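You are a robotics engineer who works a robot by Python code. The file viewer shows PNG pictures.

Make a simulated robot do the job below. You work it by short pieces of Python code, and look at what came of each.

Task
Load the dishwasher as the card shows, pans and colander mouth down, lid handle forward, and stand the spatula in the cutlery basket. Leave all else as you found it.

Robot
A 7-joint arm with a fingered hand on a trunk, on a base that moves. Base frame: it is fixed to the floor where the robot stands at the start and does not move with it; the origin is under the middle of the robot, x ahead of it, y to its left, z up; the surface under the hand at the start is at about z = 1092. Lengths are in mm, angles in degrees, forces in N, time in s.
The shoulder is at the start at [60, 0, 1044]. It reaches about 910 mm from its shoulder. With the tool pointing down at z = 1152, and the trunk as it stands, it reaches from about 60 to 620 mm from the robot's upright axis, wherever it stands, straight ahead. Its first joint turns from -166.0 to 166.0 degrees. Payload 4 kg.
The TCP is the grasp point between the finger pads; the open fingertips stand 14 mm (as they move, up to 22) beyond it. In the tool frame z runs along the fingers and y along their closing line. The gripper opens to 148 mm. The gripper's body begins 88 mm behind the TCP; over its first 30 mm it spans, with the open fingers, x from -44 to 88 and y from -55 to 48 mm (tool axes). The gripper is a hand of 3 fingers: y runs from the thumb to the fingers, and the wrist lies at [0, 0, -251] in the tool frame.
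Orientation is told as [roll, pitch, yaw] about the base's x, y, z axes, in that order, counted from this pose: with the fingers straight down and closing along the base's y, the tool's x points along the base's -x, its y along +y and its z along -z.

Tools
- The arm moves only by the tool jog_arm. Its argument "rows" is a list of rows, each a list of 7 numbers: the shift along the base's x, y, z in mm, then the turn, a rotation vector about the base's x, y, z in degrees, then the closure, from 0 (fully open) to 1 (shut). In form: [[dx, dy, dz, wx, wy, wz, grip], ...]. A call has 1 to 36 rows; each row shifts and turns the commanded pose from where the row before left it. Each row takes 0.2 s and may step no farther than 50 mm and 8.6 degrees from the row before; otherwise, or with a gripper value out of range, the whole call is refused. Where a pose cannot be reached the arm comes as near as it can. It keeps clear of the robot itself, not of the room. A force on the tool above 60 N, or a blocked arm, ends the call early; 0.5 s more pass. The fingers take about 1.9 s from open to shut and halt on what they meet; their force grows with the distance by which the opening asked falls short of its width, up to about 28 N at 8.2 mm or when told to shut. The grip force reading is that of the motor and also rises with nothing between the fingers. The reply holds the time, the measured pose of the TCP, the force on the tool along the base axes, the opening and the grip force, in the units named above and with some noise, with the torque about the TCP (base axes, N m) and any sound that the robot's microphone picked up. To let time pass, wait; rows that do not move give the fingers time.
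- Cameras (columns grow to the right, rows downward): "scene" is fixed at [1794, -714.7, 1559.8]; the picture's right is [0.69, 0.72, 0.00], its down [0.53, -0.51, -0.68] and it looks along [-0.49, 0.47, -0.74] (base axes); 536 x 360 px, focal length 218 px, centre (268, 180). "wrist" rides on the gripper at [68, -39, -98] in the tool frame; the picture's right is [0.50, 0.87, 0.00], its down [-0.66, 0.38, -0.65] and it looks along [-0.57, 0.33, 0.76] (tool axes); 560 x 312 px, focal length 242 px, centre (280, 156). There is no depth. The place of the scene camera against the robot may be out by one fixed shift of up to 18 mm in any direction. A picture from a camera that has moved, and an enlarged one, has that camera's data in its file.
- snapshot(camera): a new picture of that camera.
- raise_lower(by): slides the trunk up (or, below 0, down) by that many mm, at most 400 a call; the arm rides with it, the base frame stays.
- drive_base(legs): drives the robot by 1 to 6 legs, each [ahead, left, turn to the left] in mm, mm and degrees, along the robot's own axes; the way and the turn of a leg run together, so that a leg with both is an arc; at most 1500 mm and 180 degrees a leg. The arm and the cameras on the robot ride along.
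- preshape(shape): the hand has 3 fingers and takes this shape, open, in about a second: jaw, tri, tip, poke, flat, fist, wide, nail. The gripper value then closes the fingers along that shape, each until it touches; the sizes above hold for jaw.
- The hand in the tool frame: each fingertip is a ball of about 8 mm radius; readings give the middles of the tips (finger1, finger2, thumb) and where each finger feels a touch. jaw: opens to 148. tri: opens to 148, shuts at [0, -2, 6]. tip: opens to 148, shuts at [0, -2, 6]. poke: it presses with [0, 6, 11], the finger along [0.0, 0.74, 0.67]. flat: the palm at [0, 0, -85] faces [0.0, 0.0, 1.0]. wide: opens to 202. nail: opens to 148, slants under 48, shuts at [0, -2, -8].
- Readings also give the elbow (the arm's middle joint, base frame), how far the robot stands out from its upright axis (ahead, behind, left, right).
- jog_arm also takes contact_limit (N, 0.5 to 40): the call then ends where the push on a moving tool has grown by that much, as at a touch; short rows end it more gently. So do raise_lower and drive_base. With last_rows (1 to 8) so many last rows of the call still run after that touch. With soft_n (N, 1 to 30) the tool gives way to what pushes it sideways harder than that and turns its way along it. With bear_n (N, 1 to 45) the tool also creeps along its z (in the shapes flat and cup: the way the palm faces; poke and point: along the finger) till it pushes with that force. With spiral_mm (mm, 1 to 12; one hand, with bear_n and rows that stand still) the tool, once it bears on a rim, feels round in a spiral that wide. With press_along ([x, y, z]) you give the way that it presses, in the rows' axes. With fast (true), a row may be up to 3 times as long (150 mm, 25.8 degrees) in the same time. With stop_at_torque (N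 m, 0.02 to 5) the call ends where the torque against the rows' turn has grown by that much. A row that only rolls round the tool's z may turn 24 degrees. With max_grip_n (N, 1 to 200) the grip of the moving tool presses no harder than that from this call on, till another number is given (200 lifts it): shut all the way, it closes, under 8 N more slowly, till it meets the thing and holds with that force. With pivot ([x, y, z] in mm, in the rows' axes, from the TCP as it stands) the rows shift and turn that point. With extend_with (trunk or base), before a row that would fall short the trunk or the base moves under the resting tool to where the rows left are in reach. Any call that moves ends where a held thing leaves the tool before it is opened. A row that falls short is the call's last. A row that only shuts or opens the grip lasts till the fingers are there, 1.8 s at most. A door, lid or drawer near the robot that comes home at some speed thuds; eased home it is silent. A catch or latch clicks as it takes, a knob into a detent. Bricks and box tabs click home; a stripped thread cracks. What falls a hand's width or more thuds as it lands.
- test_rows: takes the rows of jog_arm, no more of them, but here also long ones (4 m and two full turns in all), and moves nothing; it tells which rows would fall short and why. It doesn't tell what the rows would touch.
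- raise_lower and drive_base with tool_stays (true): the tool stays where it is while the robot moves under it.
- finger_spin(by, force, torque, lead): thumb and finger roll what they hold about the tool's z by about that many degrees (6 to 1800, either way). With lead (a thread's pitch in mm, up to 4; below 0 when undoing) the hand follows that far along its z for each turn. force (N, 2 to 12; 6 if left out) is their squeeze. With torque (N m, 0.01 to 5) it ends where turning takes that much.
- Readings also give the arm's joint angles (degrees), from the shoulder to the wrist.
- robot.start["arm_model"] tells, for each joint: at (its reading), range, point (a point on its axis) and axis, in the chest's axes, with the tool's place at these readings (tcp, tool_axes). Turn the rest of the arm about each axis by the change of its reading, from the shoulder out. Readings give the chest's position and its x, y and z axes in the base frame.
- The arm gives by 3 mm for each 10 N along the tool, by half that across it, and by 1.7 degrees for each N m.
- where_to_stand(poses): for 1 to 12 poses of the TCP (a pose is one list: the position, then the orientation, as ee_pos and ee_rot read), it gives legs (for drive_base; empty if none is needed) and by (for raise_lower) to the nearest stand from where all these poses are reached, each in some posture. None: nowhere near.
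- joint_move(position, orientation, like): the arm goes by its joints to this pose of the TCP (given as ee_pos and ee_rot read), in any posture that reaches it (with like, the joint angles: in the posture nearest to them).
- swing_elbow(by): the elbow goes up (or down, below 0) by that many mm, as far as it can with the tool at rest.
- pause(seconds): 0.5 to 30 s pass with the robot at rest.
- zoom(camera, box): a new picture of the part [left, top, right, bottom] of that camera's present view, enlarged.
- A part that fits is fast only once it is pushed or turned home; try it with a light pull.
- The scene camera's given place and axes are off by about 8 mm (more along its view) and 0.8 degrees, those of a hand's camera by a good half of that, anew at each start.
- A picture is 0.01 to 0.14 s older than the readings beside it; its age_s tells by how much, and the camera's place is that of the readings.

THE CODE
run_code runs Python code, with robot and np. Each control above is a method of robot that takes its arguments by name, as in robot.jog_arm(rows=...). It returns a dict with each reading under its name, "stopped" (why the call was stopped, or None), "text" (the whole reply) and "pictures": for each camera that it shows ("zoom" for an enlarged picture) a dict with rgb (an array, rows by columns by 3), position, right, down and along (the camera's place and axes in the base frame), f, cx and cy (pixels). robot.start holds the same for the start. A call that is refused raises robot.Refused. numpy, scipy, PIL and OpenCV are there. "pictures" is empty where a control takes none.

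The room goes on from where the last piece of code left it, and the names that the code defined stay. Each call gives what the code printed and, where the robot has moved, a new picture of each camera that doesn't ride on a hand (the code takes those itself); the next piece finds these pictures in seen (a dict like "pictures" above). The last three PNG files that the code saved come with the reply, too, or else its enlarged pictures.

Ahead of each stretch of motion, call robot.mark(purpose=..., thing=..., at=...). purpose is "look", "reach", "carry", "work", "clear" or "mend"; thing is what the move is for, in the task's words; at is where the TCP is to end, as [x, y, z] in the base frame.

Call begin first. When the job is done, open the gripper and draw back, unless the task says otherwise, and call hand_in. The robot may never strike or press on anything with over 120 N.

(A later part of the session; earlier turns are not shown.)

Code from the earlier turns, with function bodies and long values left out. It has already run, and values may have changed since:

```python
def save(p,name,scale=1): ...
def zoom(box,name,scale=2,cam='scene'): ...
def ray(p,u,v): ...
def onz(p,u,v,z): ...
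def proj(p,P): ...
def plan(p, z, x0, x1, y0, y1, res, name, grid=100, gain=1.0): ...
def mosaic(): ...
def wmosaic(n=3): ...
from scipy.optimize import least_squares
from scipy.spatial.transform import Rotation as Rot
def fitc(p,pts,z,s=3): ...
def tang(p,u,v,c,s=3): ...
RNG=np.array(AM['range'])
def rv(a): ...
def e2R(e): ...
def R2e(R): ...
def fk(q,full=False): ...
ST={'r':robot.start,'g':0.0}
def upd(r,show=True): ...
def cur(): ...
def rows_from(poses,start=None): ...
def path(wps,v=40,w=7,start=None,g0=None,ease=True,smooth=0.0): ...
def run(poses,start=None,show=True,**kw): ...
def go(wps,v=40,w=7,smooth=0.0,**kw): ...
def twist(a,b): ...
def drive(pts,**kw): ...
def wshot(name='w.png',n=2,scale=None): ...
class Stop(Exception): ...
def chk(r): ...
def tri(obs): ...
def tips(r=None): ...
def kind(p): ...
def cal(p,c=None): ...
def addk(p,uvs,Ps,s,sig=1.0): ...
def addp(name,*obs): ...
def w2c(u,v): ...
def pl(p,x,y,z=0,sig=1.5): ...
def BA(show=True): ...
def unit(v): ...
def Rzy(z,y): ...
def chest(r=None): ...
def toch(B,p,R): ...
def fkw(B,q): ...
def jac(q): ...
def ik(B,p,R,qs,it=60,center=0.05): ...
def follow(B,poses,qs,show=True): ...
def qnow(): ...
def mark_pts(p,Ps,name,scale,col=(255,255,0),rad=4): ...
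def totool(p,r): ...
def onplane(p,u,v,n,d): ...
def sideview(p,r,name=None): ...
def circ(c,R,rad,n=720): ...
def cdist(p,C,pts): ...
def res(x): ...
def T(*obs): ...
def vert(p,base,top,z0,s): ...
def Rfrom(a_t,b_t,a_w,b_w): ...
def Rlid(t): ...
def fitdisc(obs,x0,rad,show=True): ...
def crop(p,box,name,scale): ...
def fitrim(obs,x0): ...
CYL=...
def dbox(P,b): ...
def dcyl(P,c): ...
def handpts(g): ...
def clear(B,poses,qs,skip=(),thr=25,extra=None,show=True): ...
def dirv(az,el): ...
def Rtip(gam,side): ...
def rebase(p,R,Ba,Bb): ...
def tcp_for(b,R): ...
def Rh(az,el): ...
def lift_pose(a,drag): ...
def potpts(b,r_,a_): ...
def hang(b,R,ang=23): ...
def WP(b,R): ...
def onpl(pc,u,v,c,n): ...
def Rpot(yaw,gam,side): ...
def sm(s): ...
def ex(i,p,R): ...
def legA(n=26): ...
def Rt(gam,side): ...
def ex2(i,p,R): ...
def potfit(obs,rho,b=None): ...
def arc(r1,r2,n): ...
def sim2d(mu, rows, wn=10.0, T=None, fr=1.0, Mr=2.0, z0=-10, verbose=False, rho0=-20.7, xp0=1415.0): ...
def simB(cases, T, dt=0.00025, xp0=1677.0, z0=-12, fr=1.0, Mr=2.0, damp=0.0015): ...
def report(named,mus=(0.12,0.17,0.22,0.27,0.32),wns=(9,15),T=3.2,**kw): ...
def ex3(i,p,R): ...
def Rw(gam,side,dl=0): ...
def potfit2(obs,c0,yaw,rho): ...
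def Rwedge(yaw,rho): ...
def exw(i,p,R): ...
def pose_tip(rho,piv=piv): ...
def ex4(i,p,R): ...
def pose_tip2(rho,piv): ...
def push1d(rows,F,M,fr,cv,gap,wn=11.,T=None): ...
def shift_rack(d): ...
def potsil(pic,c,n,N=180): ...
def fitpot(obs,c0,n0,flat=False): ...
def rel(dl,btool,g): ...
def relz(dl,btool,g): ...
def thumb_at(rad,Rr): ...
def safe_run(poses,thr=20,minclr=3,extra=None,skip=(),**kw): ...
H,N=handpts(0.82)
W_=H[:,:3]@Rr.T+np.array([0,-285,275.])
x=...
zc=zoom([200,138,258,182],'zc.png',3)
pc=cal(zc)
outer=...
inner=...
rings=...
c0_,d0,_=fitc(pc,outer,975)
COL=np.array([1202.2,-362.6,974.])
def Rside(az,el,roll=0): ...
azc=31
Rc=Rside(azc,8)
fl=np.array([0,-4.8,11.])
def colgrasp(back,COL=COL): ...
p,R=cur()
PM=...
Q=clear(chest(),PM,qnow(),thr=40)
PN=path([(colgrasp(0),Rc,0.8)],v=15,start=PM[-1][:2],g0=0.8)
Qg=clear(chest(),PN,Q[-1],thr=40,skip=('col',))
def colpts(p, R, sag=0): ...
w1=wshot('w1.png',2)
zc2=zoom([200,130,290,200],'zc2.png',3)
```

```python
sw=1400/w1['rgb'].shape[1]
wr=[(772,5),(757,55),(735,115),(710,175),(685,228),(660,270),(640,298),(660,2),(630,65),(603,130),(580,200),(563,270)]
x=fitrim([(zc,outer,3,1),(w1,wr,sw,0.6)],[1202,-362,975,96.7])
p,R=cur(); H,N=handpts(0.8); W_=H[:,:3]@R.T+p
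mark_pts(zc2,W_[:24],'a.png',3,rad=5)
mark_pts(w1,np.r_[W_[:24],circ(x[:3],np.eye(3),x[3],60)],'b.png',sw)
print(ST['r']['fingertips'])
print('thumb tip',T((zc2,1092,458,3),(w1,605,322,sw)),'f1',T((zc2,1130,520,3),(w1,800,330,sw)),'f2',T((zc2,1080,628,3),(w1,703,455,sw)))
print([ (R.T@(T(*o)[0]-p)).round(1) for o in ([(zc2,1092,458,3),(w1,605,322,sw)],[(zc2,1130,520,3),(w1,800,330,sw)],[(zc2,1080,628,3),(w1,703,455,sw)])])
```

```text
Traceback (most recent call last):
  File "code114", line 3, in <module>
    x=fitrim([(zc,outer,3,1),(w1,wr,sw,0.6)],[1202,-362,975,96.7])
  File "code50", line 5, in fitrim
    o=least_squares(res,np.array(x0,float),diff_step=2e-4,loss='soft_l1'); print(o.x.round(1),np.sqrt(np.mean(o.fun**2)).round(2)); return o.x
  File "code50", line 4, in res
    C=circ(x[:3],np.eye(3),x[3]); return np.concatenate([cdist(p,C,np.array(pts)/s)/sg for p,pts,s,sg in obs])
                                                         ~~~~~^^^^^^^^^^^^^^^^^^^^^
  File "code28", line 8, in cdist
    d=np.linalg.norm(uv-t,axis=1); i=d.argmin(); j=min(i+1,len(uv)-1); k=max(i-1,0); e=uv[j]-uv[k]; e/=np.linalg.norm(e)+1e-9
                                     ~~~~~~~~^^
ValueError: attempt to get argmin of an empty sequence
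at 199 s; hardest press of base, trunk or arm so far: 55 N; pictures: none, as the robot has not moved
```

```python
def fitrim2(obs,x0):
    x0=np.array(x0,float)
    def res(x):
        y=x0+x-100; C=circ(y[:3],np.eye(3),y[3]); return np.concatenate([cdist(p,C,np.array(pts)/s)/sg for p,pts,s,sg in obs])
    o=least_squares(res,np.full(4,100.),bounds=(np.full(4,80.),np.full(4,120.)),diff_step=1e-3,loss='soft_l1'); y=x0+o.x-100; print(y.round(1),np.sqrt(np.mean(o.fun**2)).round(2)); return y
x=fitrim2([(zc,outer,3,1),(w1,wr,sw,0.6)],[1202,-362,975,96.7])
p,R=cur(); H,N=handpts(0.8); W_=H[:,:3]@R.T+p
mark_pts(zc2,W_[:24],'a.png',3,rad=5)
mark_pts(w1,np.r_[W_[:24],circ(x[:3],np.eye(3),x[3],60)],'b.png',sw)
print(ST['r']['fingertips'])
for o in ([(zc2,1092,458,3),(w1,605,322,sw)],[(zc2,1130,520,3),(w1,800,330,sw)],[(zc2,1080,628,3),(w1,703,455,sw)]):
    X,e=T(*o); print((R.T@(X-p)).round(1),e)
```

```text
[1206.6 -365.4  979.5   95.5] 1.79
[[20.0, 11.7, 6.0], [-20.3, 11.4, 6.8], [0.0, -23.5, 6.3]]
[  2.1 -24.3   7. ] [2.3, 2.3]
[20.3 12.1  7.4] [2.3, 2.3]
[-22.6  12.7   8.1] [1.2, 1.2]
at 199 s; hardest press of base, trunk or arm so far: 55 N; pictures: a.png, b.png
```

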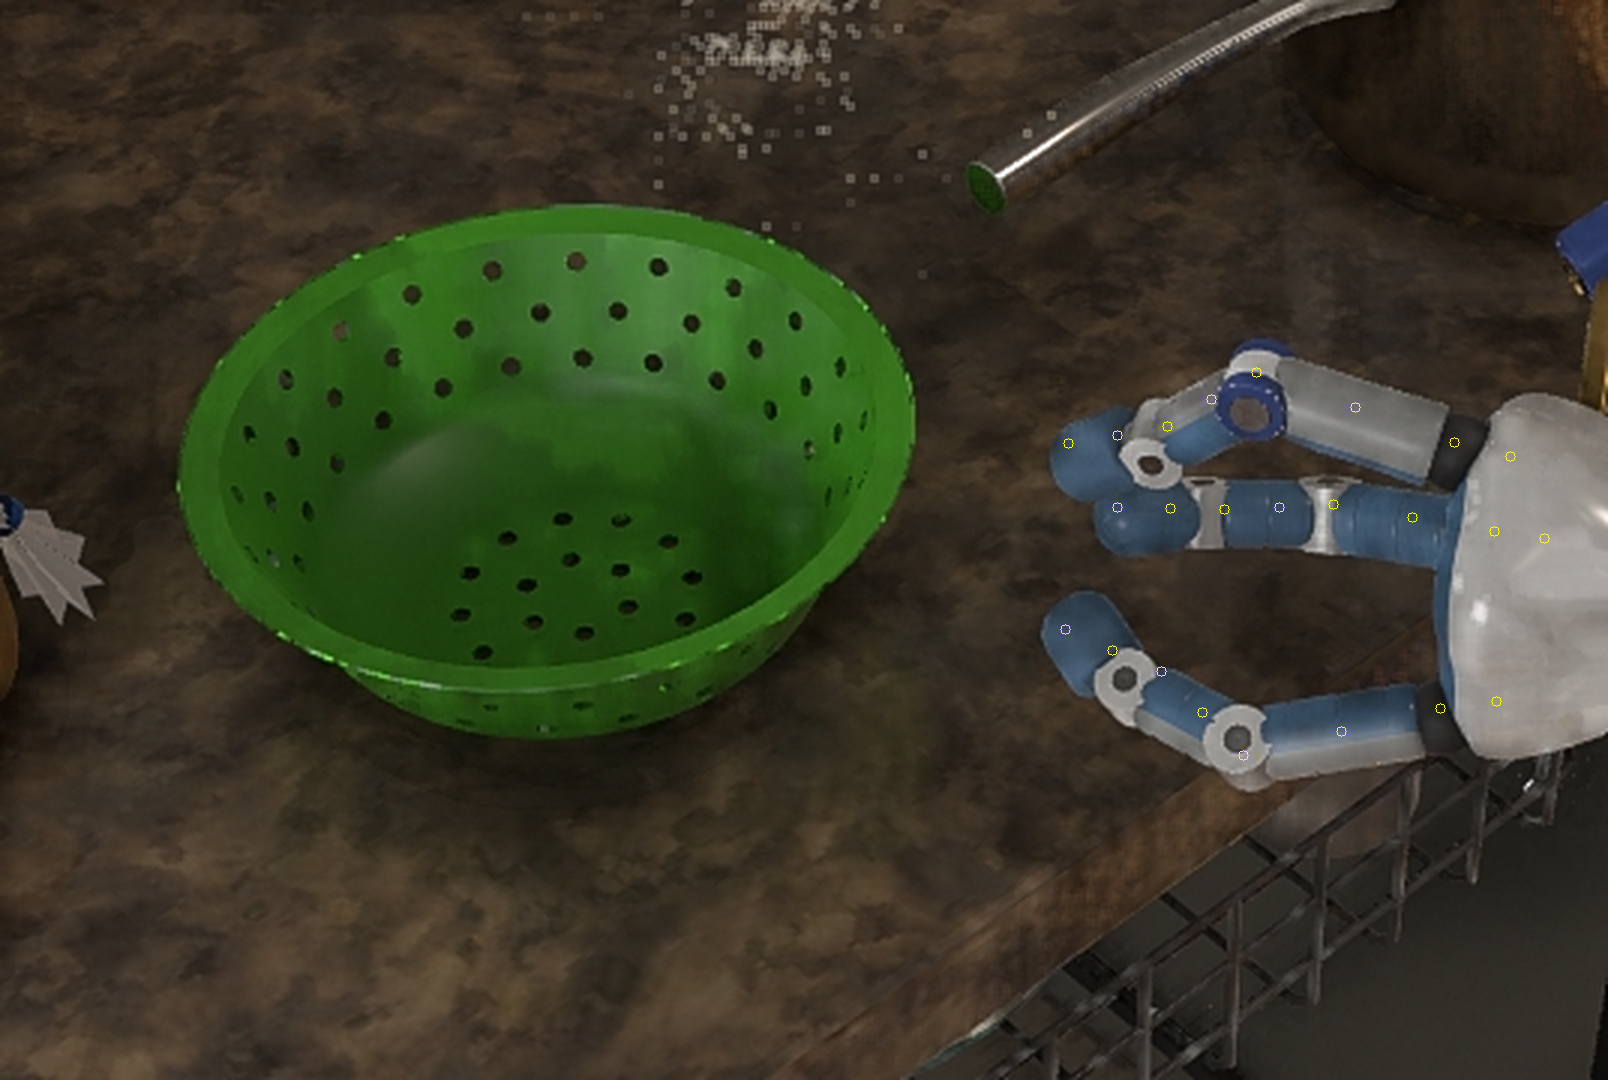

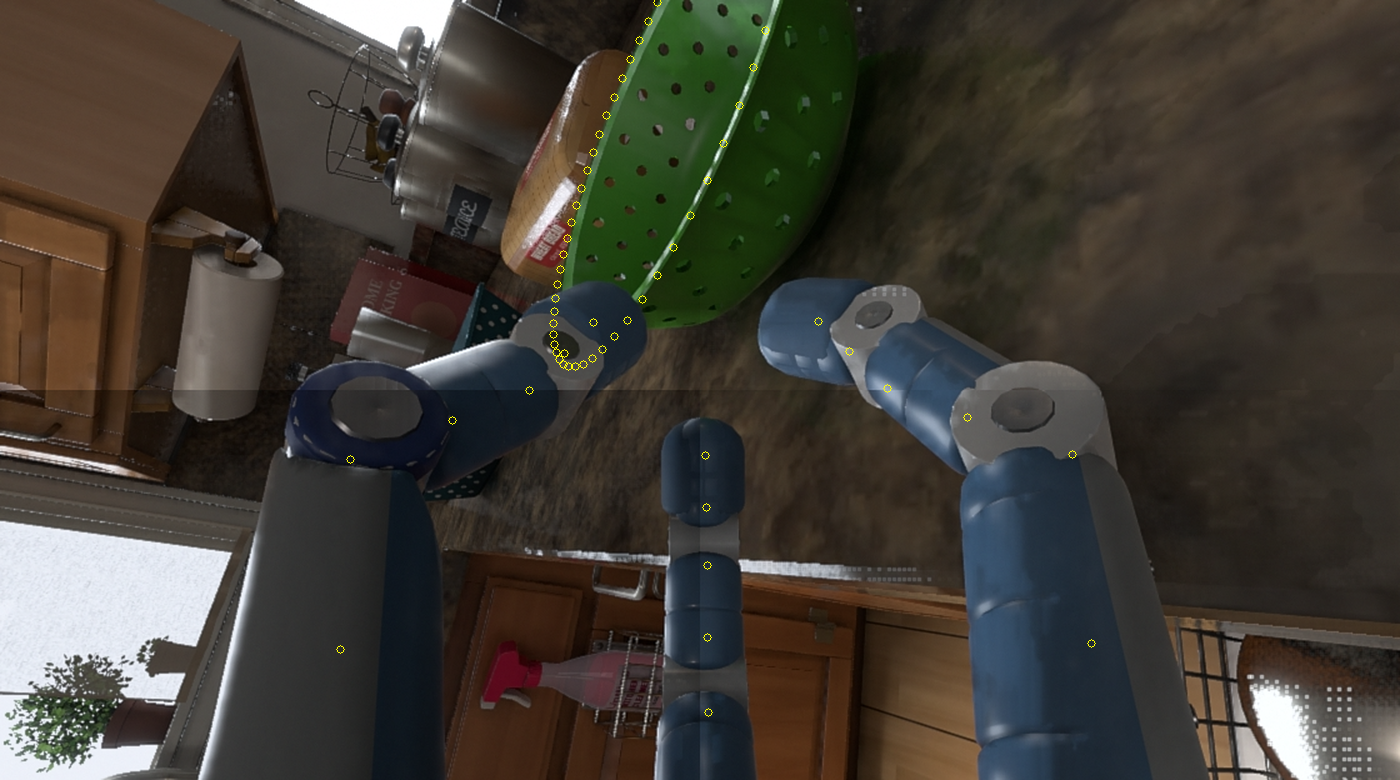

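```python
x=fitrim2([(zc,[(u,v-14) for u,v in outer],3,1),(w1,wr,sw,0.6)],[1202,-362,975,96.7])
for rr in (94,95.5,97):
    def res(x):
        C=circ(np.array([1204,-363,978.])+x-100,np.eye(3),rr); return cdist(w1,C,np.array(wr)/sw)
    o=least_squares(res,np.full(3,100.),bounds=(np.full(3,80.),np.full(3,120.)),diff_step=1e-3); cc=np.array([1204,-363,978.])+o.x-100
    print(rr,cc.round(1),np.sqrt(np.mean(o.fun**2)).round(2),'near edge',(cc+rr*dirv(azc,0)).round(1))
print('near edge',x[:3]+x[3]*dirv(azc,0))
zw=zoom([230,0,350,135],'zw.png',3,cam='wrist')
```

```text
[1203.9 -363.4  979.5   95.9] 1.93
94 [1204.6 -365.7  978.6] 0.52 near edge [1285.2 -317.2  978.6]
95.5 [1201.9 -368.7  977.7] 0.52 near edge [1283.7 -319.6  977.7]
97 [1199.2 -371.8  976.8] 0.52 near edge [1282.3 -321.9  976.8]
near edge [1286.13221075 -314.00973908  979.4999992 ]
at 199 s; hardest press of base, trunk or arm so far: 55 N; pictures: zw.png
```

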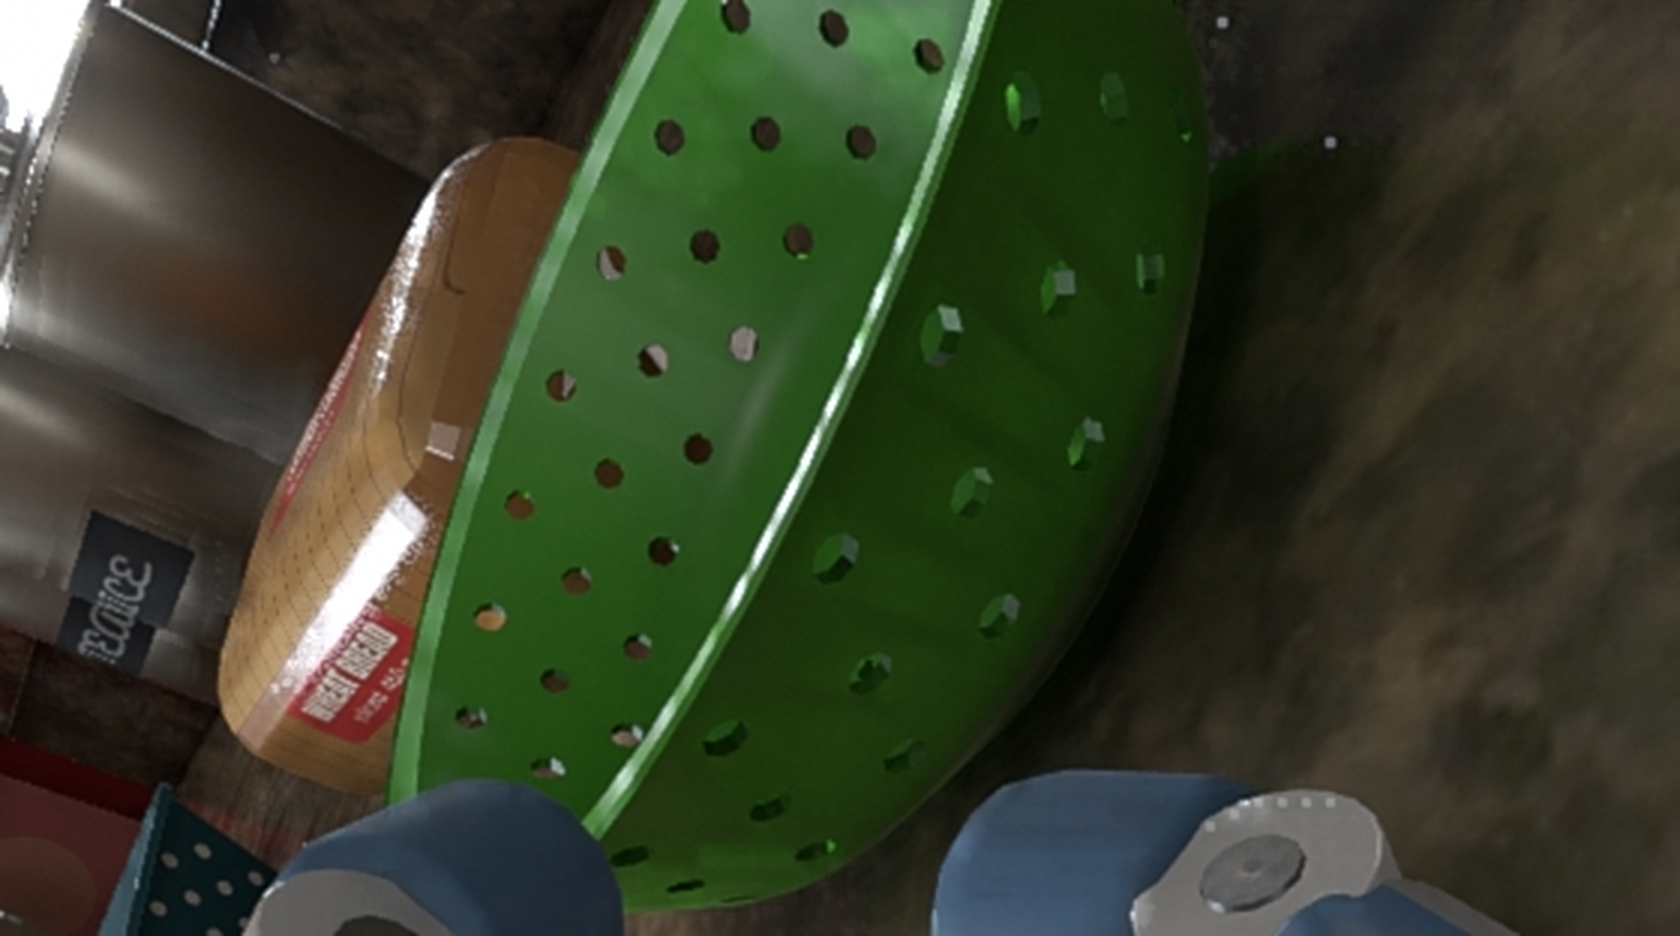

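```python
COL=np.array([1203.5,-364.5,975.3]); Rc=Rside(azc,17); flg=np.array([0,-5.2,5.5])
def colgrasp(back): return COL+90.2*dirv(azc,0)+back*dirv(azc,17)-Rc@flg
PN=path([(colgrasp(22),Rc,0.82),(colgrasp(0),Rc,0.86)],v=13,w=4,smooth=0.7)
PN+=[(colgrasp(0),Rc,g) for g in (0.93,1.0,1.0,1.0,1.0)]
robot.mark(purpose='reach',thing='colander',at=[float(x) for x in PN[-1][0]])
r=safe_run(PN,skip=('col',),max_grip_n=20)
print(r['fingertips'])
w1=wshot('w1.png',2)
zc2=zoom([200,130,290,200],'zc2.png',3)
```

```text
worst 0.0 end [  -1.   30.  -12.   42.  -49.   58. -125.] min [ -24.   21.  -35.   42.  -59.   50. -126.] max [  -1.   31.  -12.   65.  -43.   58. -108.] elbow [1551.  100.  911.]
  n 11 close: {}
t 201.8 stop None pos [1286.0, -316.5, 973.0] rot [-73.2, 0.1, -58.7] F [0.6, 0.0, -0.1] M [0.03, -0.05, 0.0] open 14.3 gf 20.0
   q [-7.5, 31.3, -26.8, 42.6, -38.3, 54.8, -128.0] base [1576.3, 359.4, -94.8] chest z 638.8 out [721.0, 338.0, 339.0, 314.0]
   extra {'mean force': [0.19, 0.32, 0.26], 'touch': [None, None, [0.0, -5.9, 4.0]], "joints allow a turn about the tool's z of": [320.0, -40.0], 'hardest press of base, trunk or arm so far': '55 N', 'stops so far': '3, the hardest at 63 N'}
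[[5.1, 3.5, 1.8], [-5.7, 1.7, 0.6], [0.3, -11.2, 4.2]]
at 202 s; hardest press of base, trunk or arm so far: 55 N; pictures: scene, w1.png, zc2.png
```

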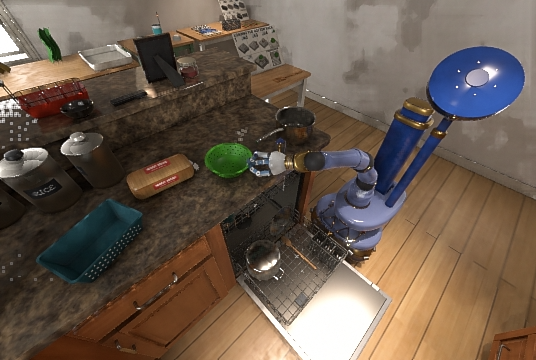

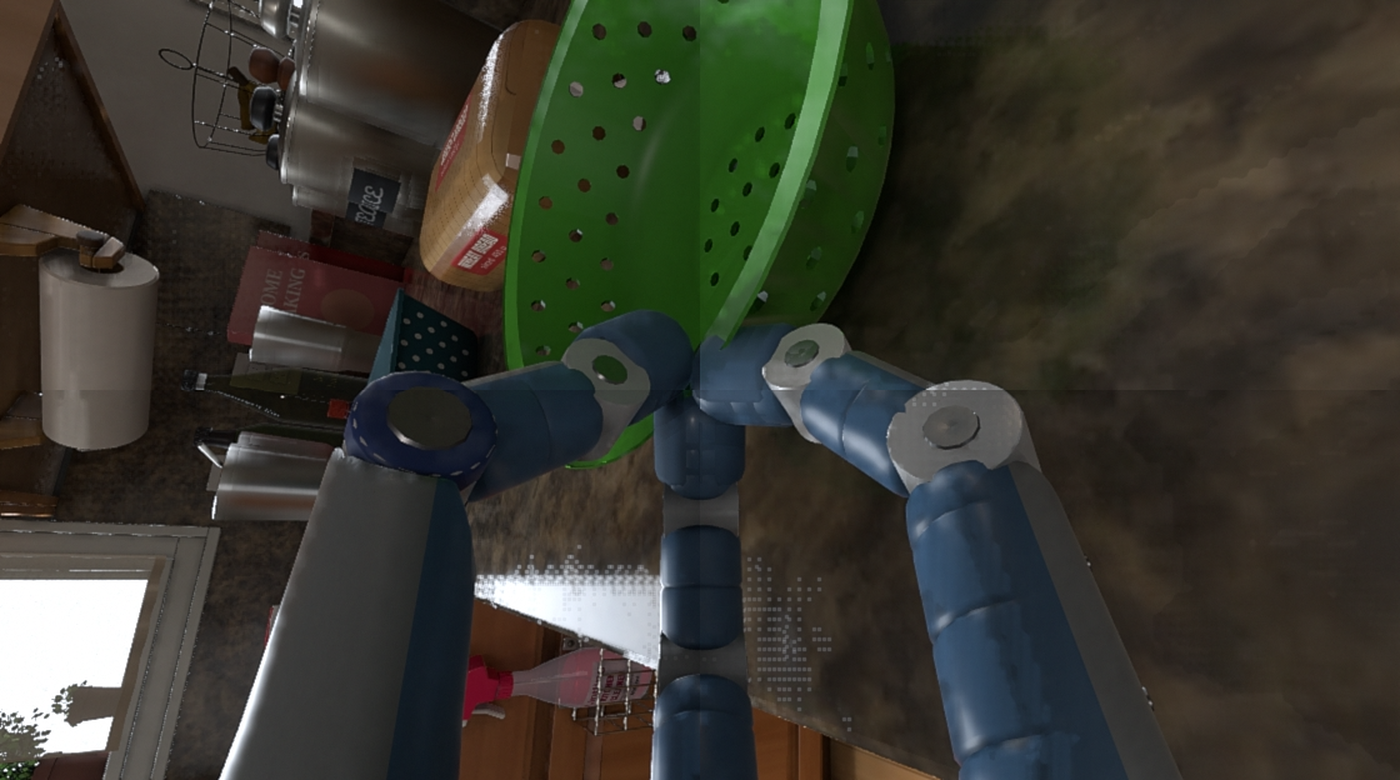

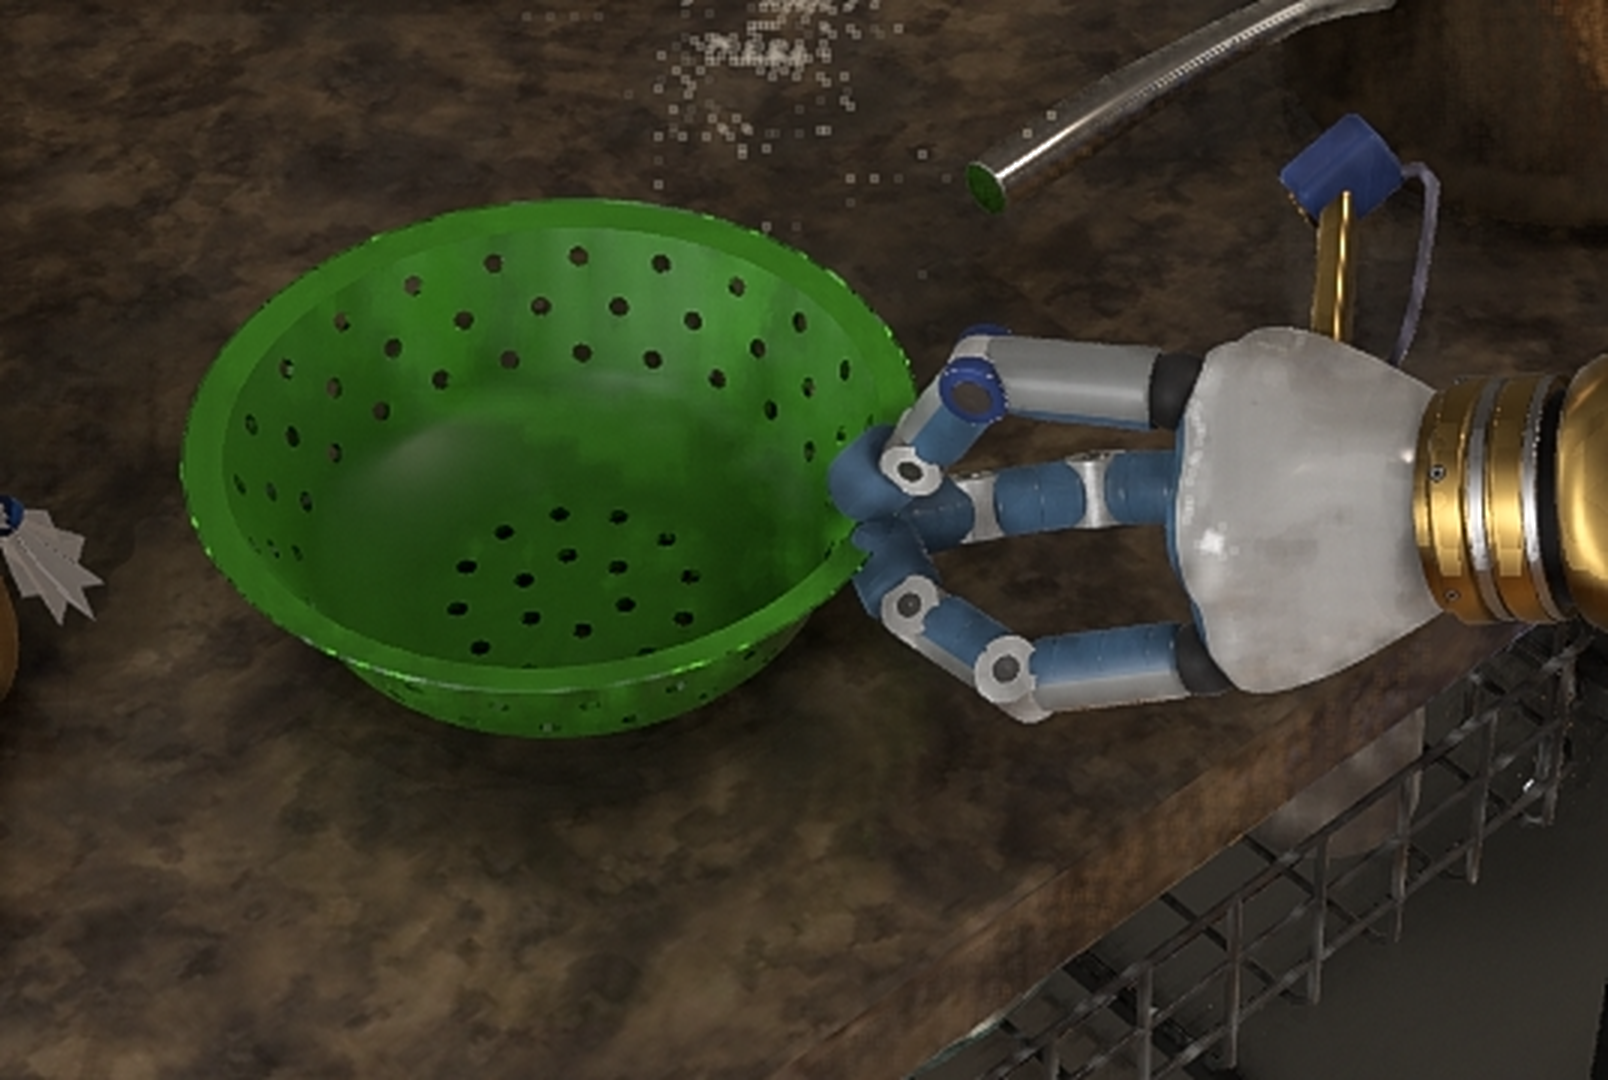

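```python
za=zoom([238,152,268,176],'za.png',2.5)
zw=zoom([235,100,335,200],'zw.png',2.5,cam='wrist')
print(ST['r']['text'])
```

```text
time_s: 201.8
ee_pos: [1286.0, -316.5, 973.0]
ee_rot: [-73.2, 0.1, -58.7]
wrist_force: [0.6, 0.0, -0.1]
mean force: [0.19, 0.32, 0.26]
moment: [0.03, -0.05, 0.0]
opening: 14.3
grip_force: 20.0
shape: jaw
fingertips: [[5.1, 3.5, 1.8], [-5.7, 1.7, 0.6], [0.3, -11.2, 4.2]]
touch: [-, -, [0.0, -5.9, 4.0]]
joint angles: [-7.5, 31.3, -26.8, 42.6, -38.3, 54.8, -128.0]
elbow: [1564.1, 95.5, 911.0]
joints allow a turn about the tool's z of: [320.0, -40.0]
trunk travel left (down, up): [-75.0, 515.0]
robot x, y, heading: [1576.3, 359.4, -94.8]
stands out: [721.0, 338.0, 339.0, 314.0]
chest position: [1577.2, 359.4, 638.8]
chest axes: [[-0.0828, -0.9966, 0.0], [0.9966, -0.0828, -0.0001], [0.0001, -0.0001, 1.0]]
hardest press of base, trunk or arm so far: 55 N
stops so far: 3, the hardest at 63 N
at 202 s; hardest press of base, trunk or arm so far: 55 N; pictures: za.png, zw.png
```

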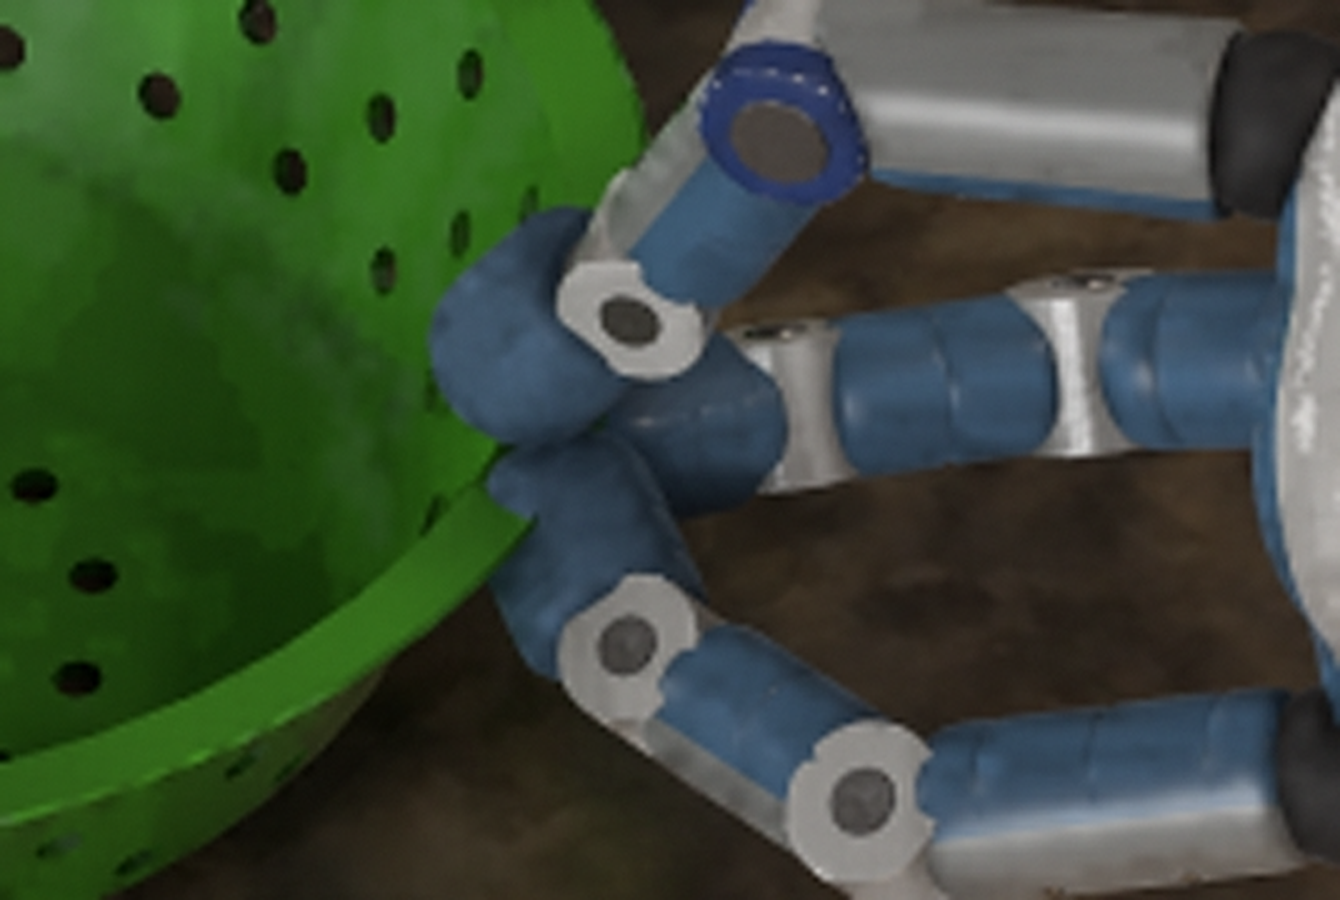

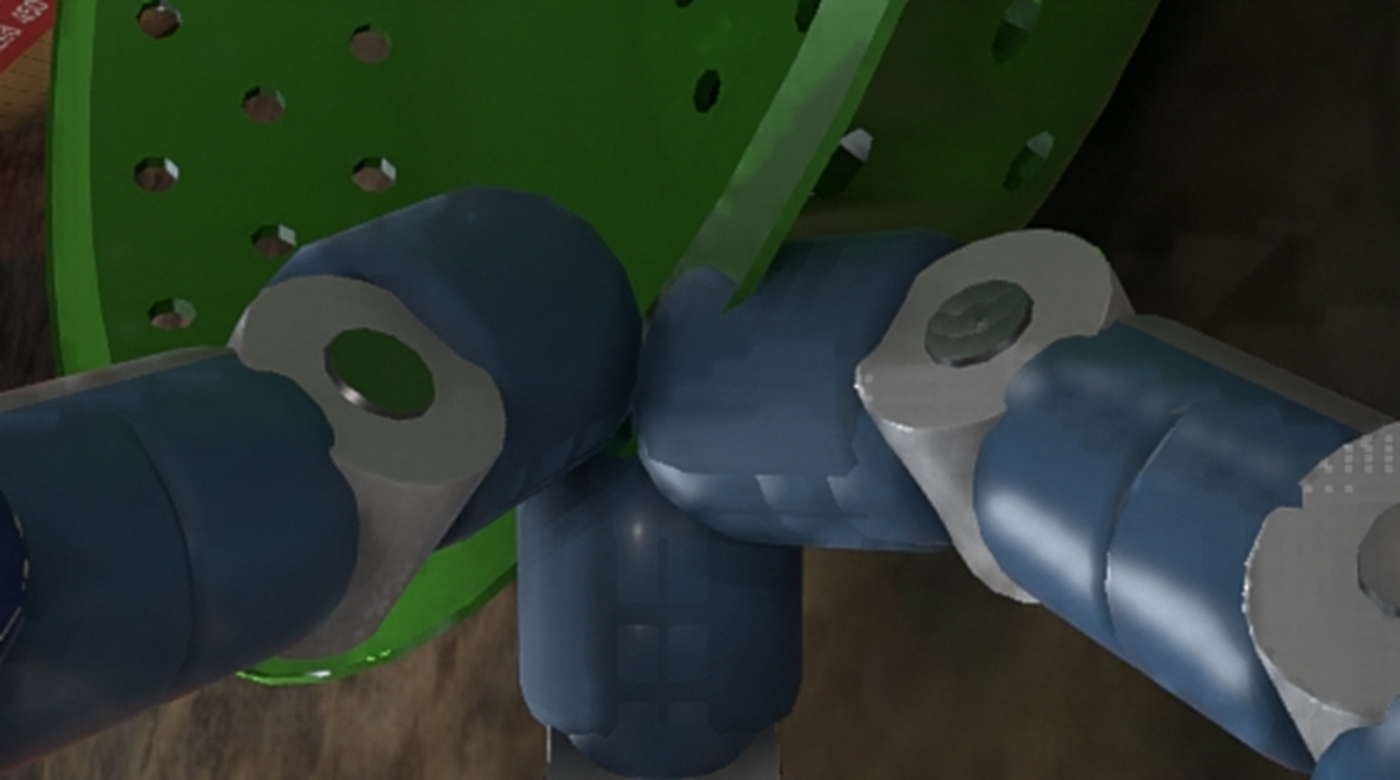

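```python
B=chest(); B[3]=1010
azc=36; Rp1=Rside(azc,66); wl=np.array([0,-5,8.])
PIN=np.array([COL[0],COL[1],958.])+80.3*dirv(azc,0)
def at(P,R,back=0): return P-R@wl-R[:,2]*back
CC=np.array([1336,-225,914.]); az2=15; Rp2=Rzy(-dirv(az2,-58),[0,0,1.]); PIN2=CC+[0,0,17]+80.3*dirv(az2,0)
q1=ik(B,at(PIN,Rp1),Rp1,qnow()); print(q1[0].round(),q1[1:])
def colpts2(p,R):
    # colander from wall pinch: frame from Rside(az,67)
    an=np.linspace(0,2*np.pi,24,endpoint=False); ring=np.c_[np.cos(an),np.sin(an),0*an]
    P=np.r_[ring*87+[0,0,17],ring*76+[0,0,-10],ring*58+[0,0,-44]]-80.3*dirv(0,0)
    return p+(wl+P@Rside(0,67))@R.T
for sgn in (1,-1):
    def Rfl(s):
        # flip about the radial axis
        return rv([0,0,azc+(az2-azc)*s])@rv([sgn*180*s,0,0])@Rside(0,66-8*s)
    def Rfl2(s):
        return Rside(azc+(az2-azc)*s,66-124*s,sgn*180*s)
    for nm,F in (('radial',Rfl),('pitch+roll',Rfl2)):
        poses=[]
        for s in np.linspace(0,1,25):
            Rr=F(s); P=np.array([1520,-290,1030.])*(1-s)+np.array([1500,-200,1000.])*s
            poses.append((at(P,Rr),Rr,1.0))
        tot=sum(np.degrees(Rot.from_matrix(b[1]@a[1].T).magnitude()) for a,b in zip(poses[:-1],poses[1:]))
        print(sgn,nm,'turn',round(tot),'end err',np.degrees(Rot.from_matrix(poses[-1][1]@Rp2.T).magnitude()).round(1))
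        q=ik(B,*poses[0][:2],q1[0])[0]
        Q=clear(B,poses,q,thr=25,skip=('col',),extra=lambda i,p,R: colpts2(p,R))
```

```text
[  28.   48.   26.   55.  -37.   64. -132.] (np.float64(9.703848267520667e-06), np.float64(4.286049377542876e-06))
1 radial turn 181 end err 0.0
worst 182.0 end [ -40.   81.  -36.   90.  -87.  114. -172.] min [ -40.   33.  -44.    9.  -87.   74. -172.] max [  10.   97.   32.   90.  -40.  115. -106.] elbow [1747.   11. 1035.]
  n 25 close: {'counter': (14, 'held', 20)}
1 pitch+roll turn 220 end err 0.0
worst 0.0 end [-60. 109. -72.  90. -53.  81. 147.] min [ -62.   26.  -72.   69.  -83.   64. -106.] max [ 10. 109.  32. 102. -40.  81. 147.] elbow [1810.   89.  892.]
  n 25 close: {'counter': (-3, 'held', 20)}
-1 radial turn 182 end err 0.0
worst 46.3 end [ -46.   86.  -46.   90.  101. -105.  -22.] min [ -47.    7.  -46.   69.  -40. -115. -106.] max [ 35.  86.  40. 141. 101.  74. -22.] elbow [1776.   29. 1006.]
  n 25 close: {'counter': (1, 'held', 17)}
-1 pitch+roll turn 218 end err 0.0
worst 87.1 end [ -40.   81.  -37.   90.  -87.  113. -172.] min [ -53.   26.  -42.   69.  -89.   67. -172.] max [  10.   81.   32.  105.  -40.  113. -106.] elbow [1749.   12. 1033.]
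  n 25 close: {'counter': (10, 'held', 21)}
at 202 s; hardest press of base, trunk or arm so far: 55 N; pictures: none, as the robot has not moved
```

```python
p,R=cur()
robot.mark(purpose='mend',thing='colander',at=[float(x) for x in at(PIN,Rp1)])
r=chk(run([(p,R,0.88),(p-R[:,2]*10,R,0.78),(p-R[:,2]*24+[0,0,6],R,0.74)]))
r=chk(upd(robot.raise_lower(by=370,tool_stays=True)))
zc3=zoom([200,138,258,182],'zc3.png',3)
```

```text
t 202.9 stop None pos [1306.0, -305.4, 984.5] rot [-73.2, -0.1, -58.6] F [-0.6, -0.2, 0.6] M [-0.02, 0.0, -0.01] open 35.6 gf 0.1
   q [-10.5, 28.9, -27.3, 44.4, -40.1, 56.5, -127.3] base [1576.3, 359.4, -94.8] chest z 638.8 out [717.0, 338.0, 339.0, 314.0]
   extra {"joints allow a turn about the tool's z of": [320.0, -40.0], 'hardest press of base, trunk or arm so far': '55 N', 'stops so far': '3, the hardest at 63 N'}
t 208.9 stop None pos [1306.5, -306.4, 983.7] rot [-73.3, 0.1, -58.7] F [1.0, -1.1, 0.5] M [0.01, 0.01, 0.0] open 39.1 gf 0.0
   q [-35.9, 51.0, -56.2, 98.5, -83.2, 20.4, -41.3] base [1576.3, 359.4, -94.8] chest z 1007.1 out [721.0, 338.0, 340.0, 314.0]
   extra {'hardest press of base, trunk or arm so far': '55 N', 'stops so far': '3, the hardest at 63 N'}
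at 209 s; hardest press of base, trunk or arm so far: 55 N; pictures: scene, zc3.png
```

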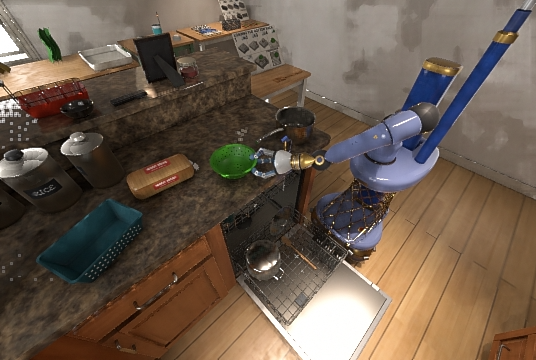

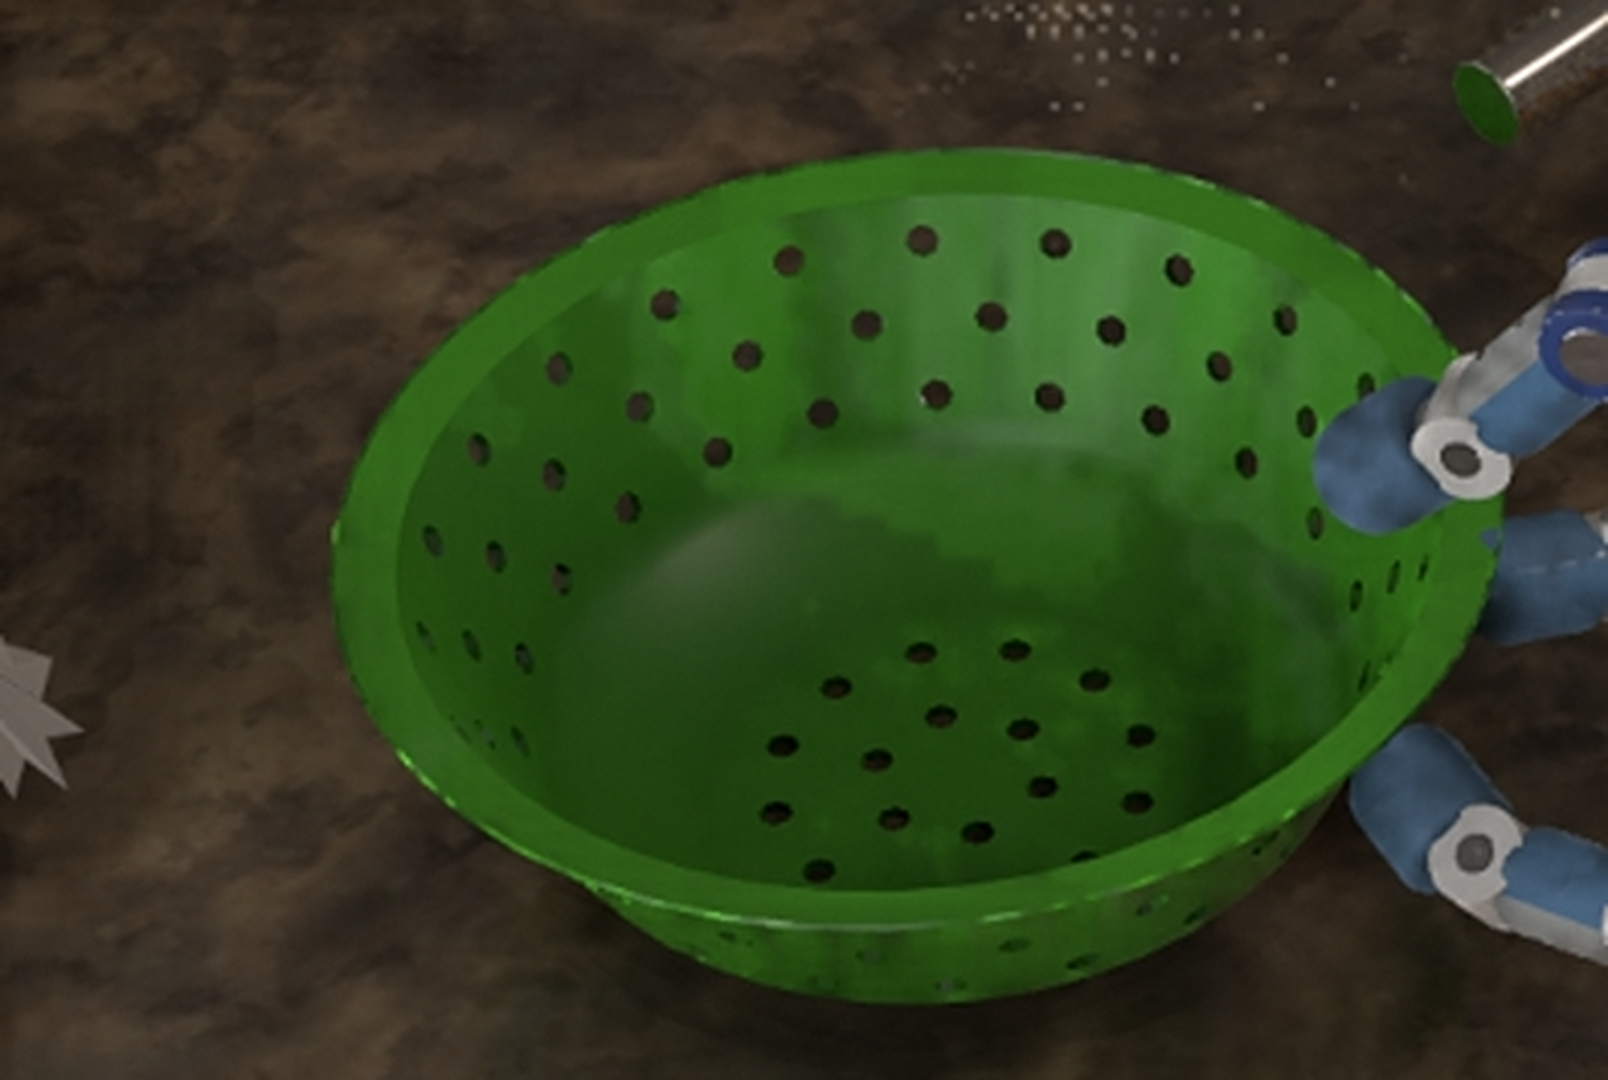

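```python
pc=cal(zc3)
ring1=[(433,541),(478,449),(559,368),(665,304),(789,261),(922,240),(1055,243),(1179,269),(1285,320),(1366,385),(425,635)]
ring3=[(524,657),(561,579),(627,508),(716,452),(822,413),(936,395),(1049,397),(1155,420),(1246,463),(1315,523),(1356,595)]
print(fitc(pc,ring1,965.5),fitc(pc,ring3,939.5))
cn=fitc(pc,ring1,965.5)[0]+np.array([1.3,-1.9]); COL=np.array([cn[0],cn[1],975.3]); CYL['col']=(COL[0],COL[1],87,914,976); print(COL)
azc=30; Rp1=Rside(azc,66); PIN=np.array([COL[0],COL[1],958.])+80.3*dirv(azc,0)
p,R=cur()
PP=path([(p+np.array([12,8,14]),Rside(azc,27),0.74),(at(PIN,Rp1,52)+[8,5,0],Rside(azc,58),0.74),(at(PIN,Rp1,30),Rp1,0.76),(at(PIN,Rp1,0),Rp1,0.8)],v=18,w=7,smooth=0.8)
Q=clear(chest(),PP,qnow(),thr=40,skip=('col',))
def wall_clear(poses,c):
    out=[]
    for P in poses:
        H,N=handpts(P[2]); W_=H[:,:3]@P[1].T+P[0]; rr=np.linalg.norm(W_[:,:2]-c[:2],axis=1); Xp=np.c_[rr,W_[:,2]]
        a=np.array([62,917.]); b=np.array([87,975.]); t=np.clip((Xp-a)@(b-a)/((b-a)@(b-a)),0,1); d=np.linalg.norm(Xp-(a+t[:,None]*(b-a)),axis=1)-H[:,3]-1
        out.append(round(d.min()))
    return out
print(wall_clear(PP,COL))
```

```text
(array([1221.1, -350.3]), np.float64(165.1), np.float64(0.14)) (array([1221. , -350.4]), np.float64(142.6), np.float64(0.07))
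[1222.4 -352.2  975.3]
worst 0.0 end [  22.   45.   16.   57.  -31.   64. -126.] min [ -34.   31.  -53.   57.  -76.   22. -128.] max [ 22.  47.  16.  97. -26.  65. -52.] elbow [1465.   58. 1219.]
  n 11 close: {'counter': (23, 'f10', 10)}
[2, 10, 17, 22, 26, 31, 29, 20, 13, 12, 11]
at 209 s; hardest press of base, trunk or arm so far: 55 N; pictures: none, as the robot has not moved
```

```python
PP2=PP+[(PP[-1][0],Rp1,g) for g in (0.9,1.0,1.0,1.0,1.0)]
robot.mark(purpose='reach',thing='colander',at=[float(x) for x in PP[-1][0]])
r=safe_run(PP2,skip=('col',),max_grip_n=22)
print(r['fingertips'])
w1=wshot('w1.png',2)
zc2=zoom([200,120,290,195],'zc2.png',3)
```

```text
worst 0.0 end [  27.   47.   27.   57.  -40.   66. -123.] min [ -34.   31.  -53.   57.  -76.   22. -128.] max [ 27.  47.  27.  97. -26.  66. -52.] elbow [1448.   62. 1214.]
  n 16 close: {}
t 213.4 stop None pos [1298.5, -306.9, 962.8] rot [-23.9, 0.1, -60.3] F [0.0, 0.4, -0.5] M [0.03, 0.0, 0.03] open 14.8 gf 22.3
   q [11.7, 44.5, -4.0, 57.2, -14.8, 60.9, -133.4] base [1576.3, 359.4, -94.8] chest z 1007.0 out [718.0, 338.0, 339.0, 314.0]
   extra {'mean force': [-0.23, 0.06, 0.0], 'touch': [None, None, [0.8, -4.8, 3.5]], "joints allow a turn about the tool's z of": [330.0, -40.0], 'hardest press of base, trunk or arm so far': '55 N', 'stops so far': '3, the hardest at 63 N'}
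[[5.2, 3.9, 0.9], [-5.5, 4.8, 0.8], [-0.3, -10.2, 3.4]]
at 213 s; hardest press of base, trunk or arm so far: 55 N; pictures: scene, w1.png, zc2.png
```

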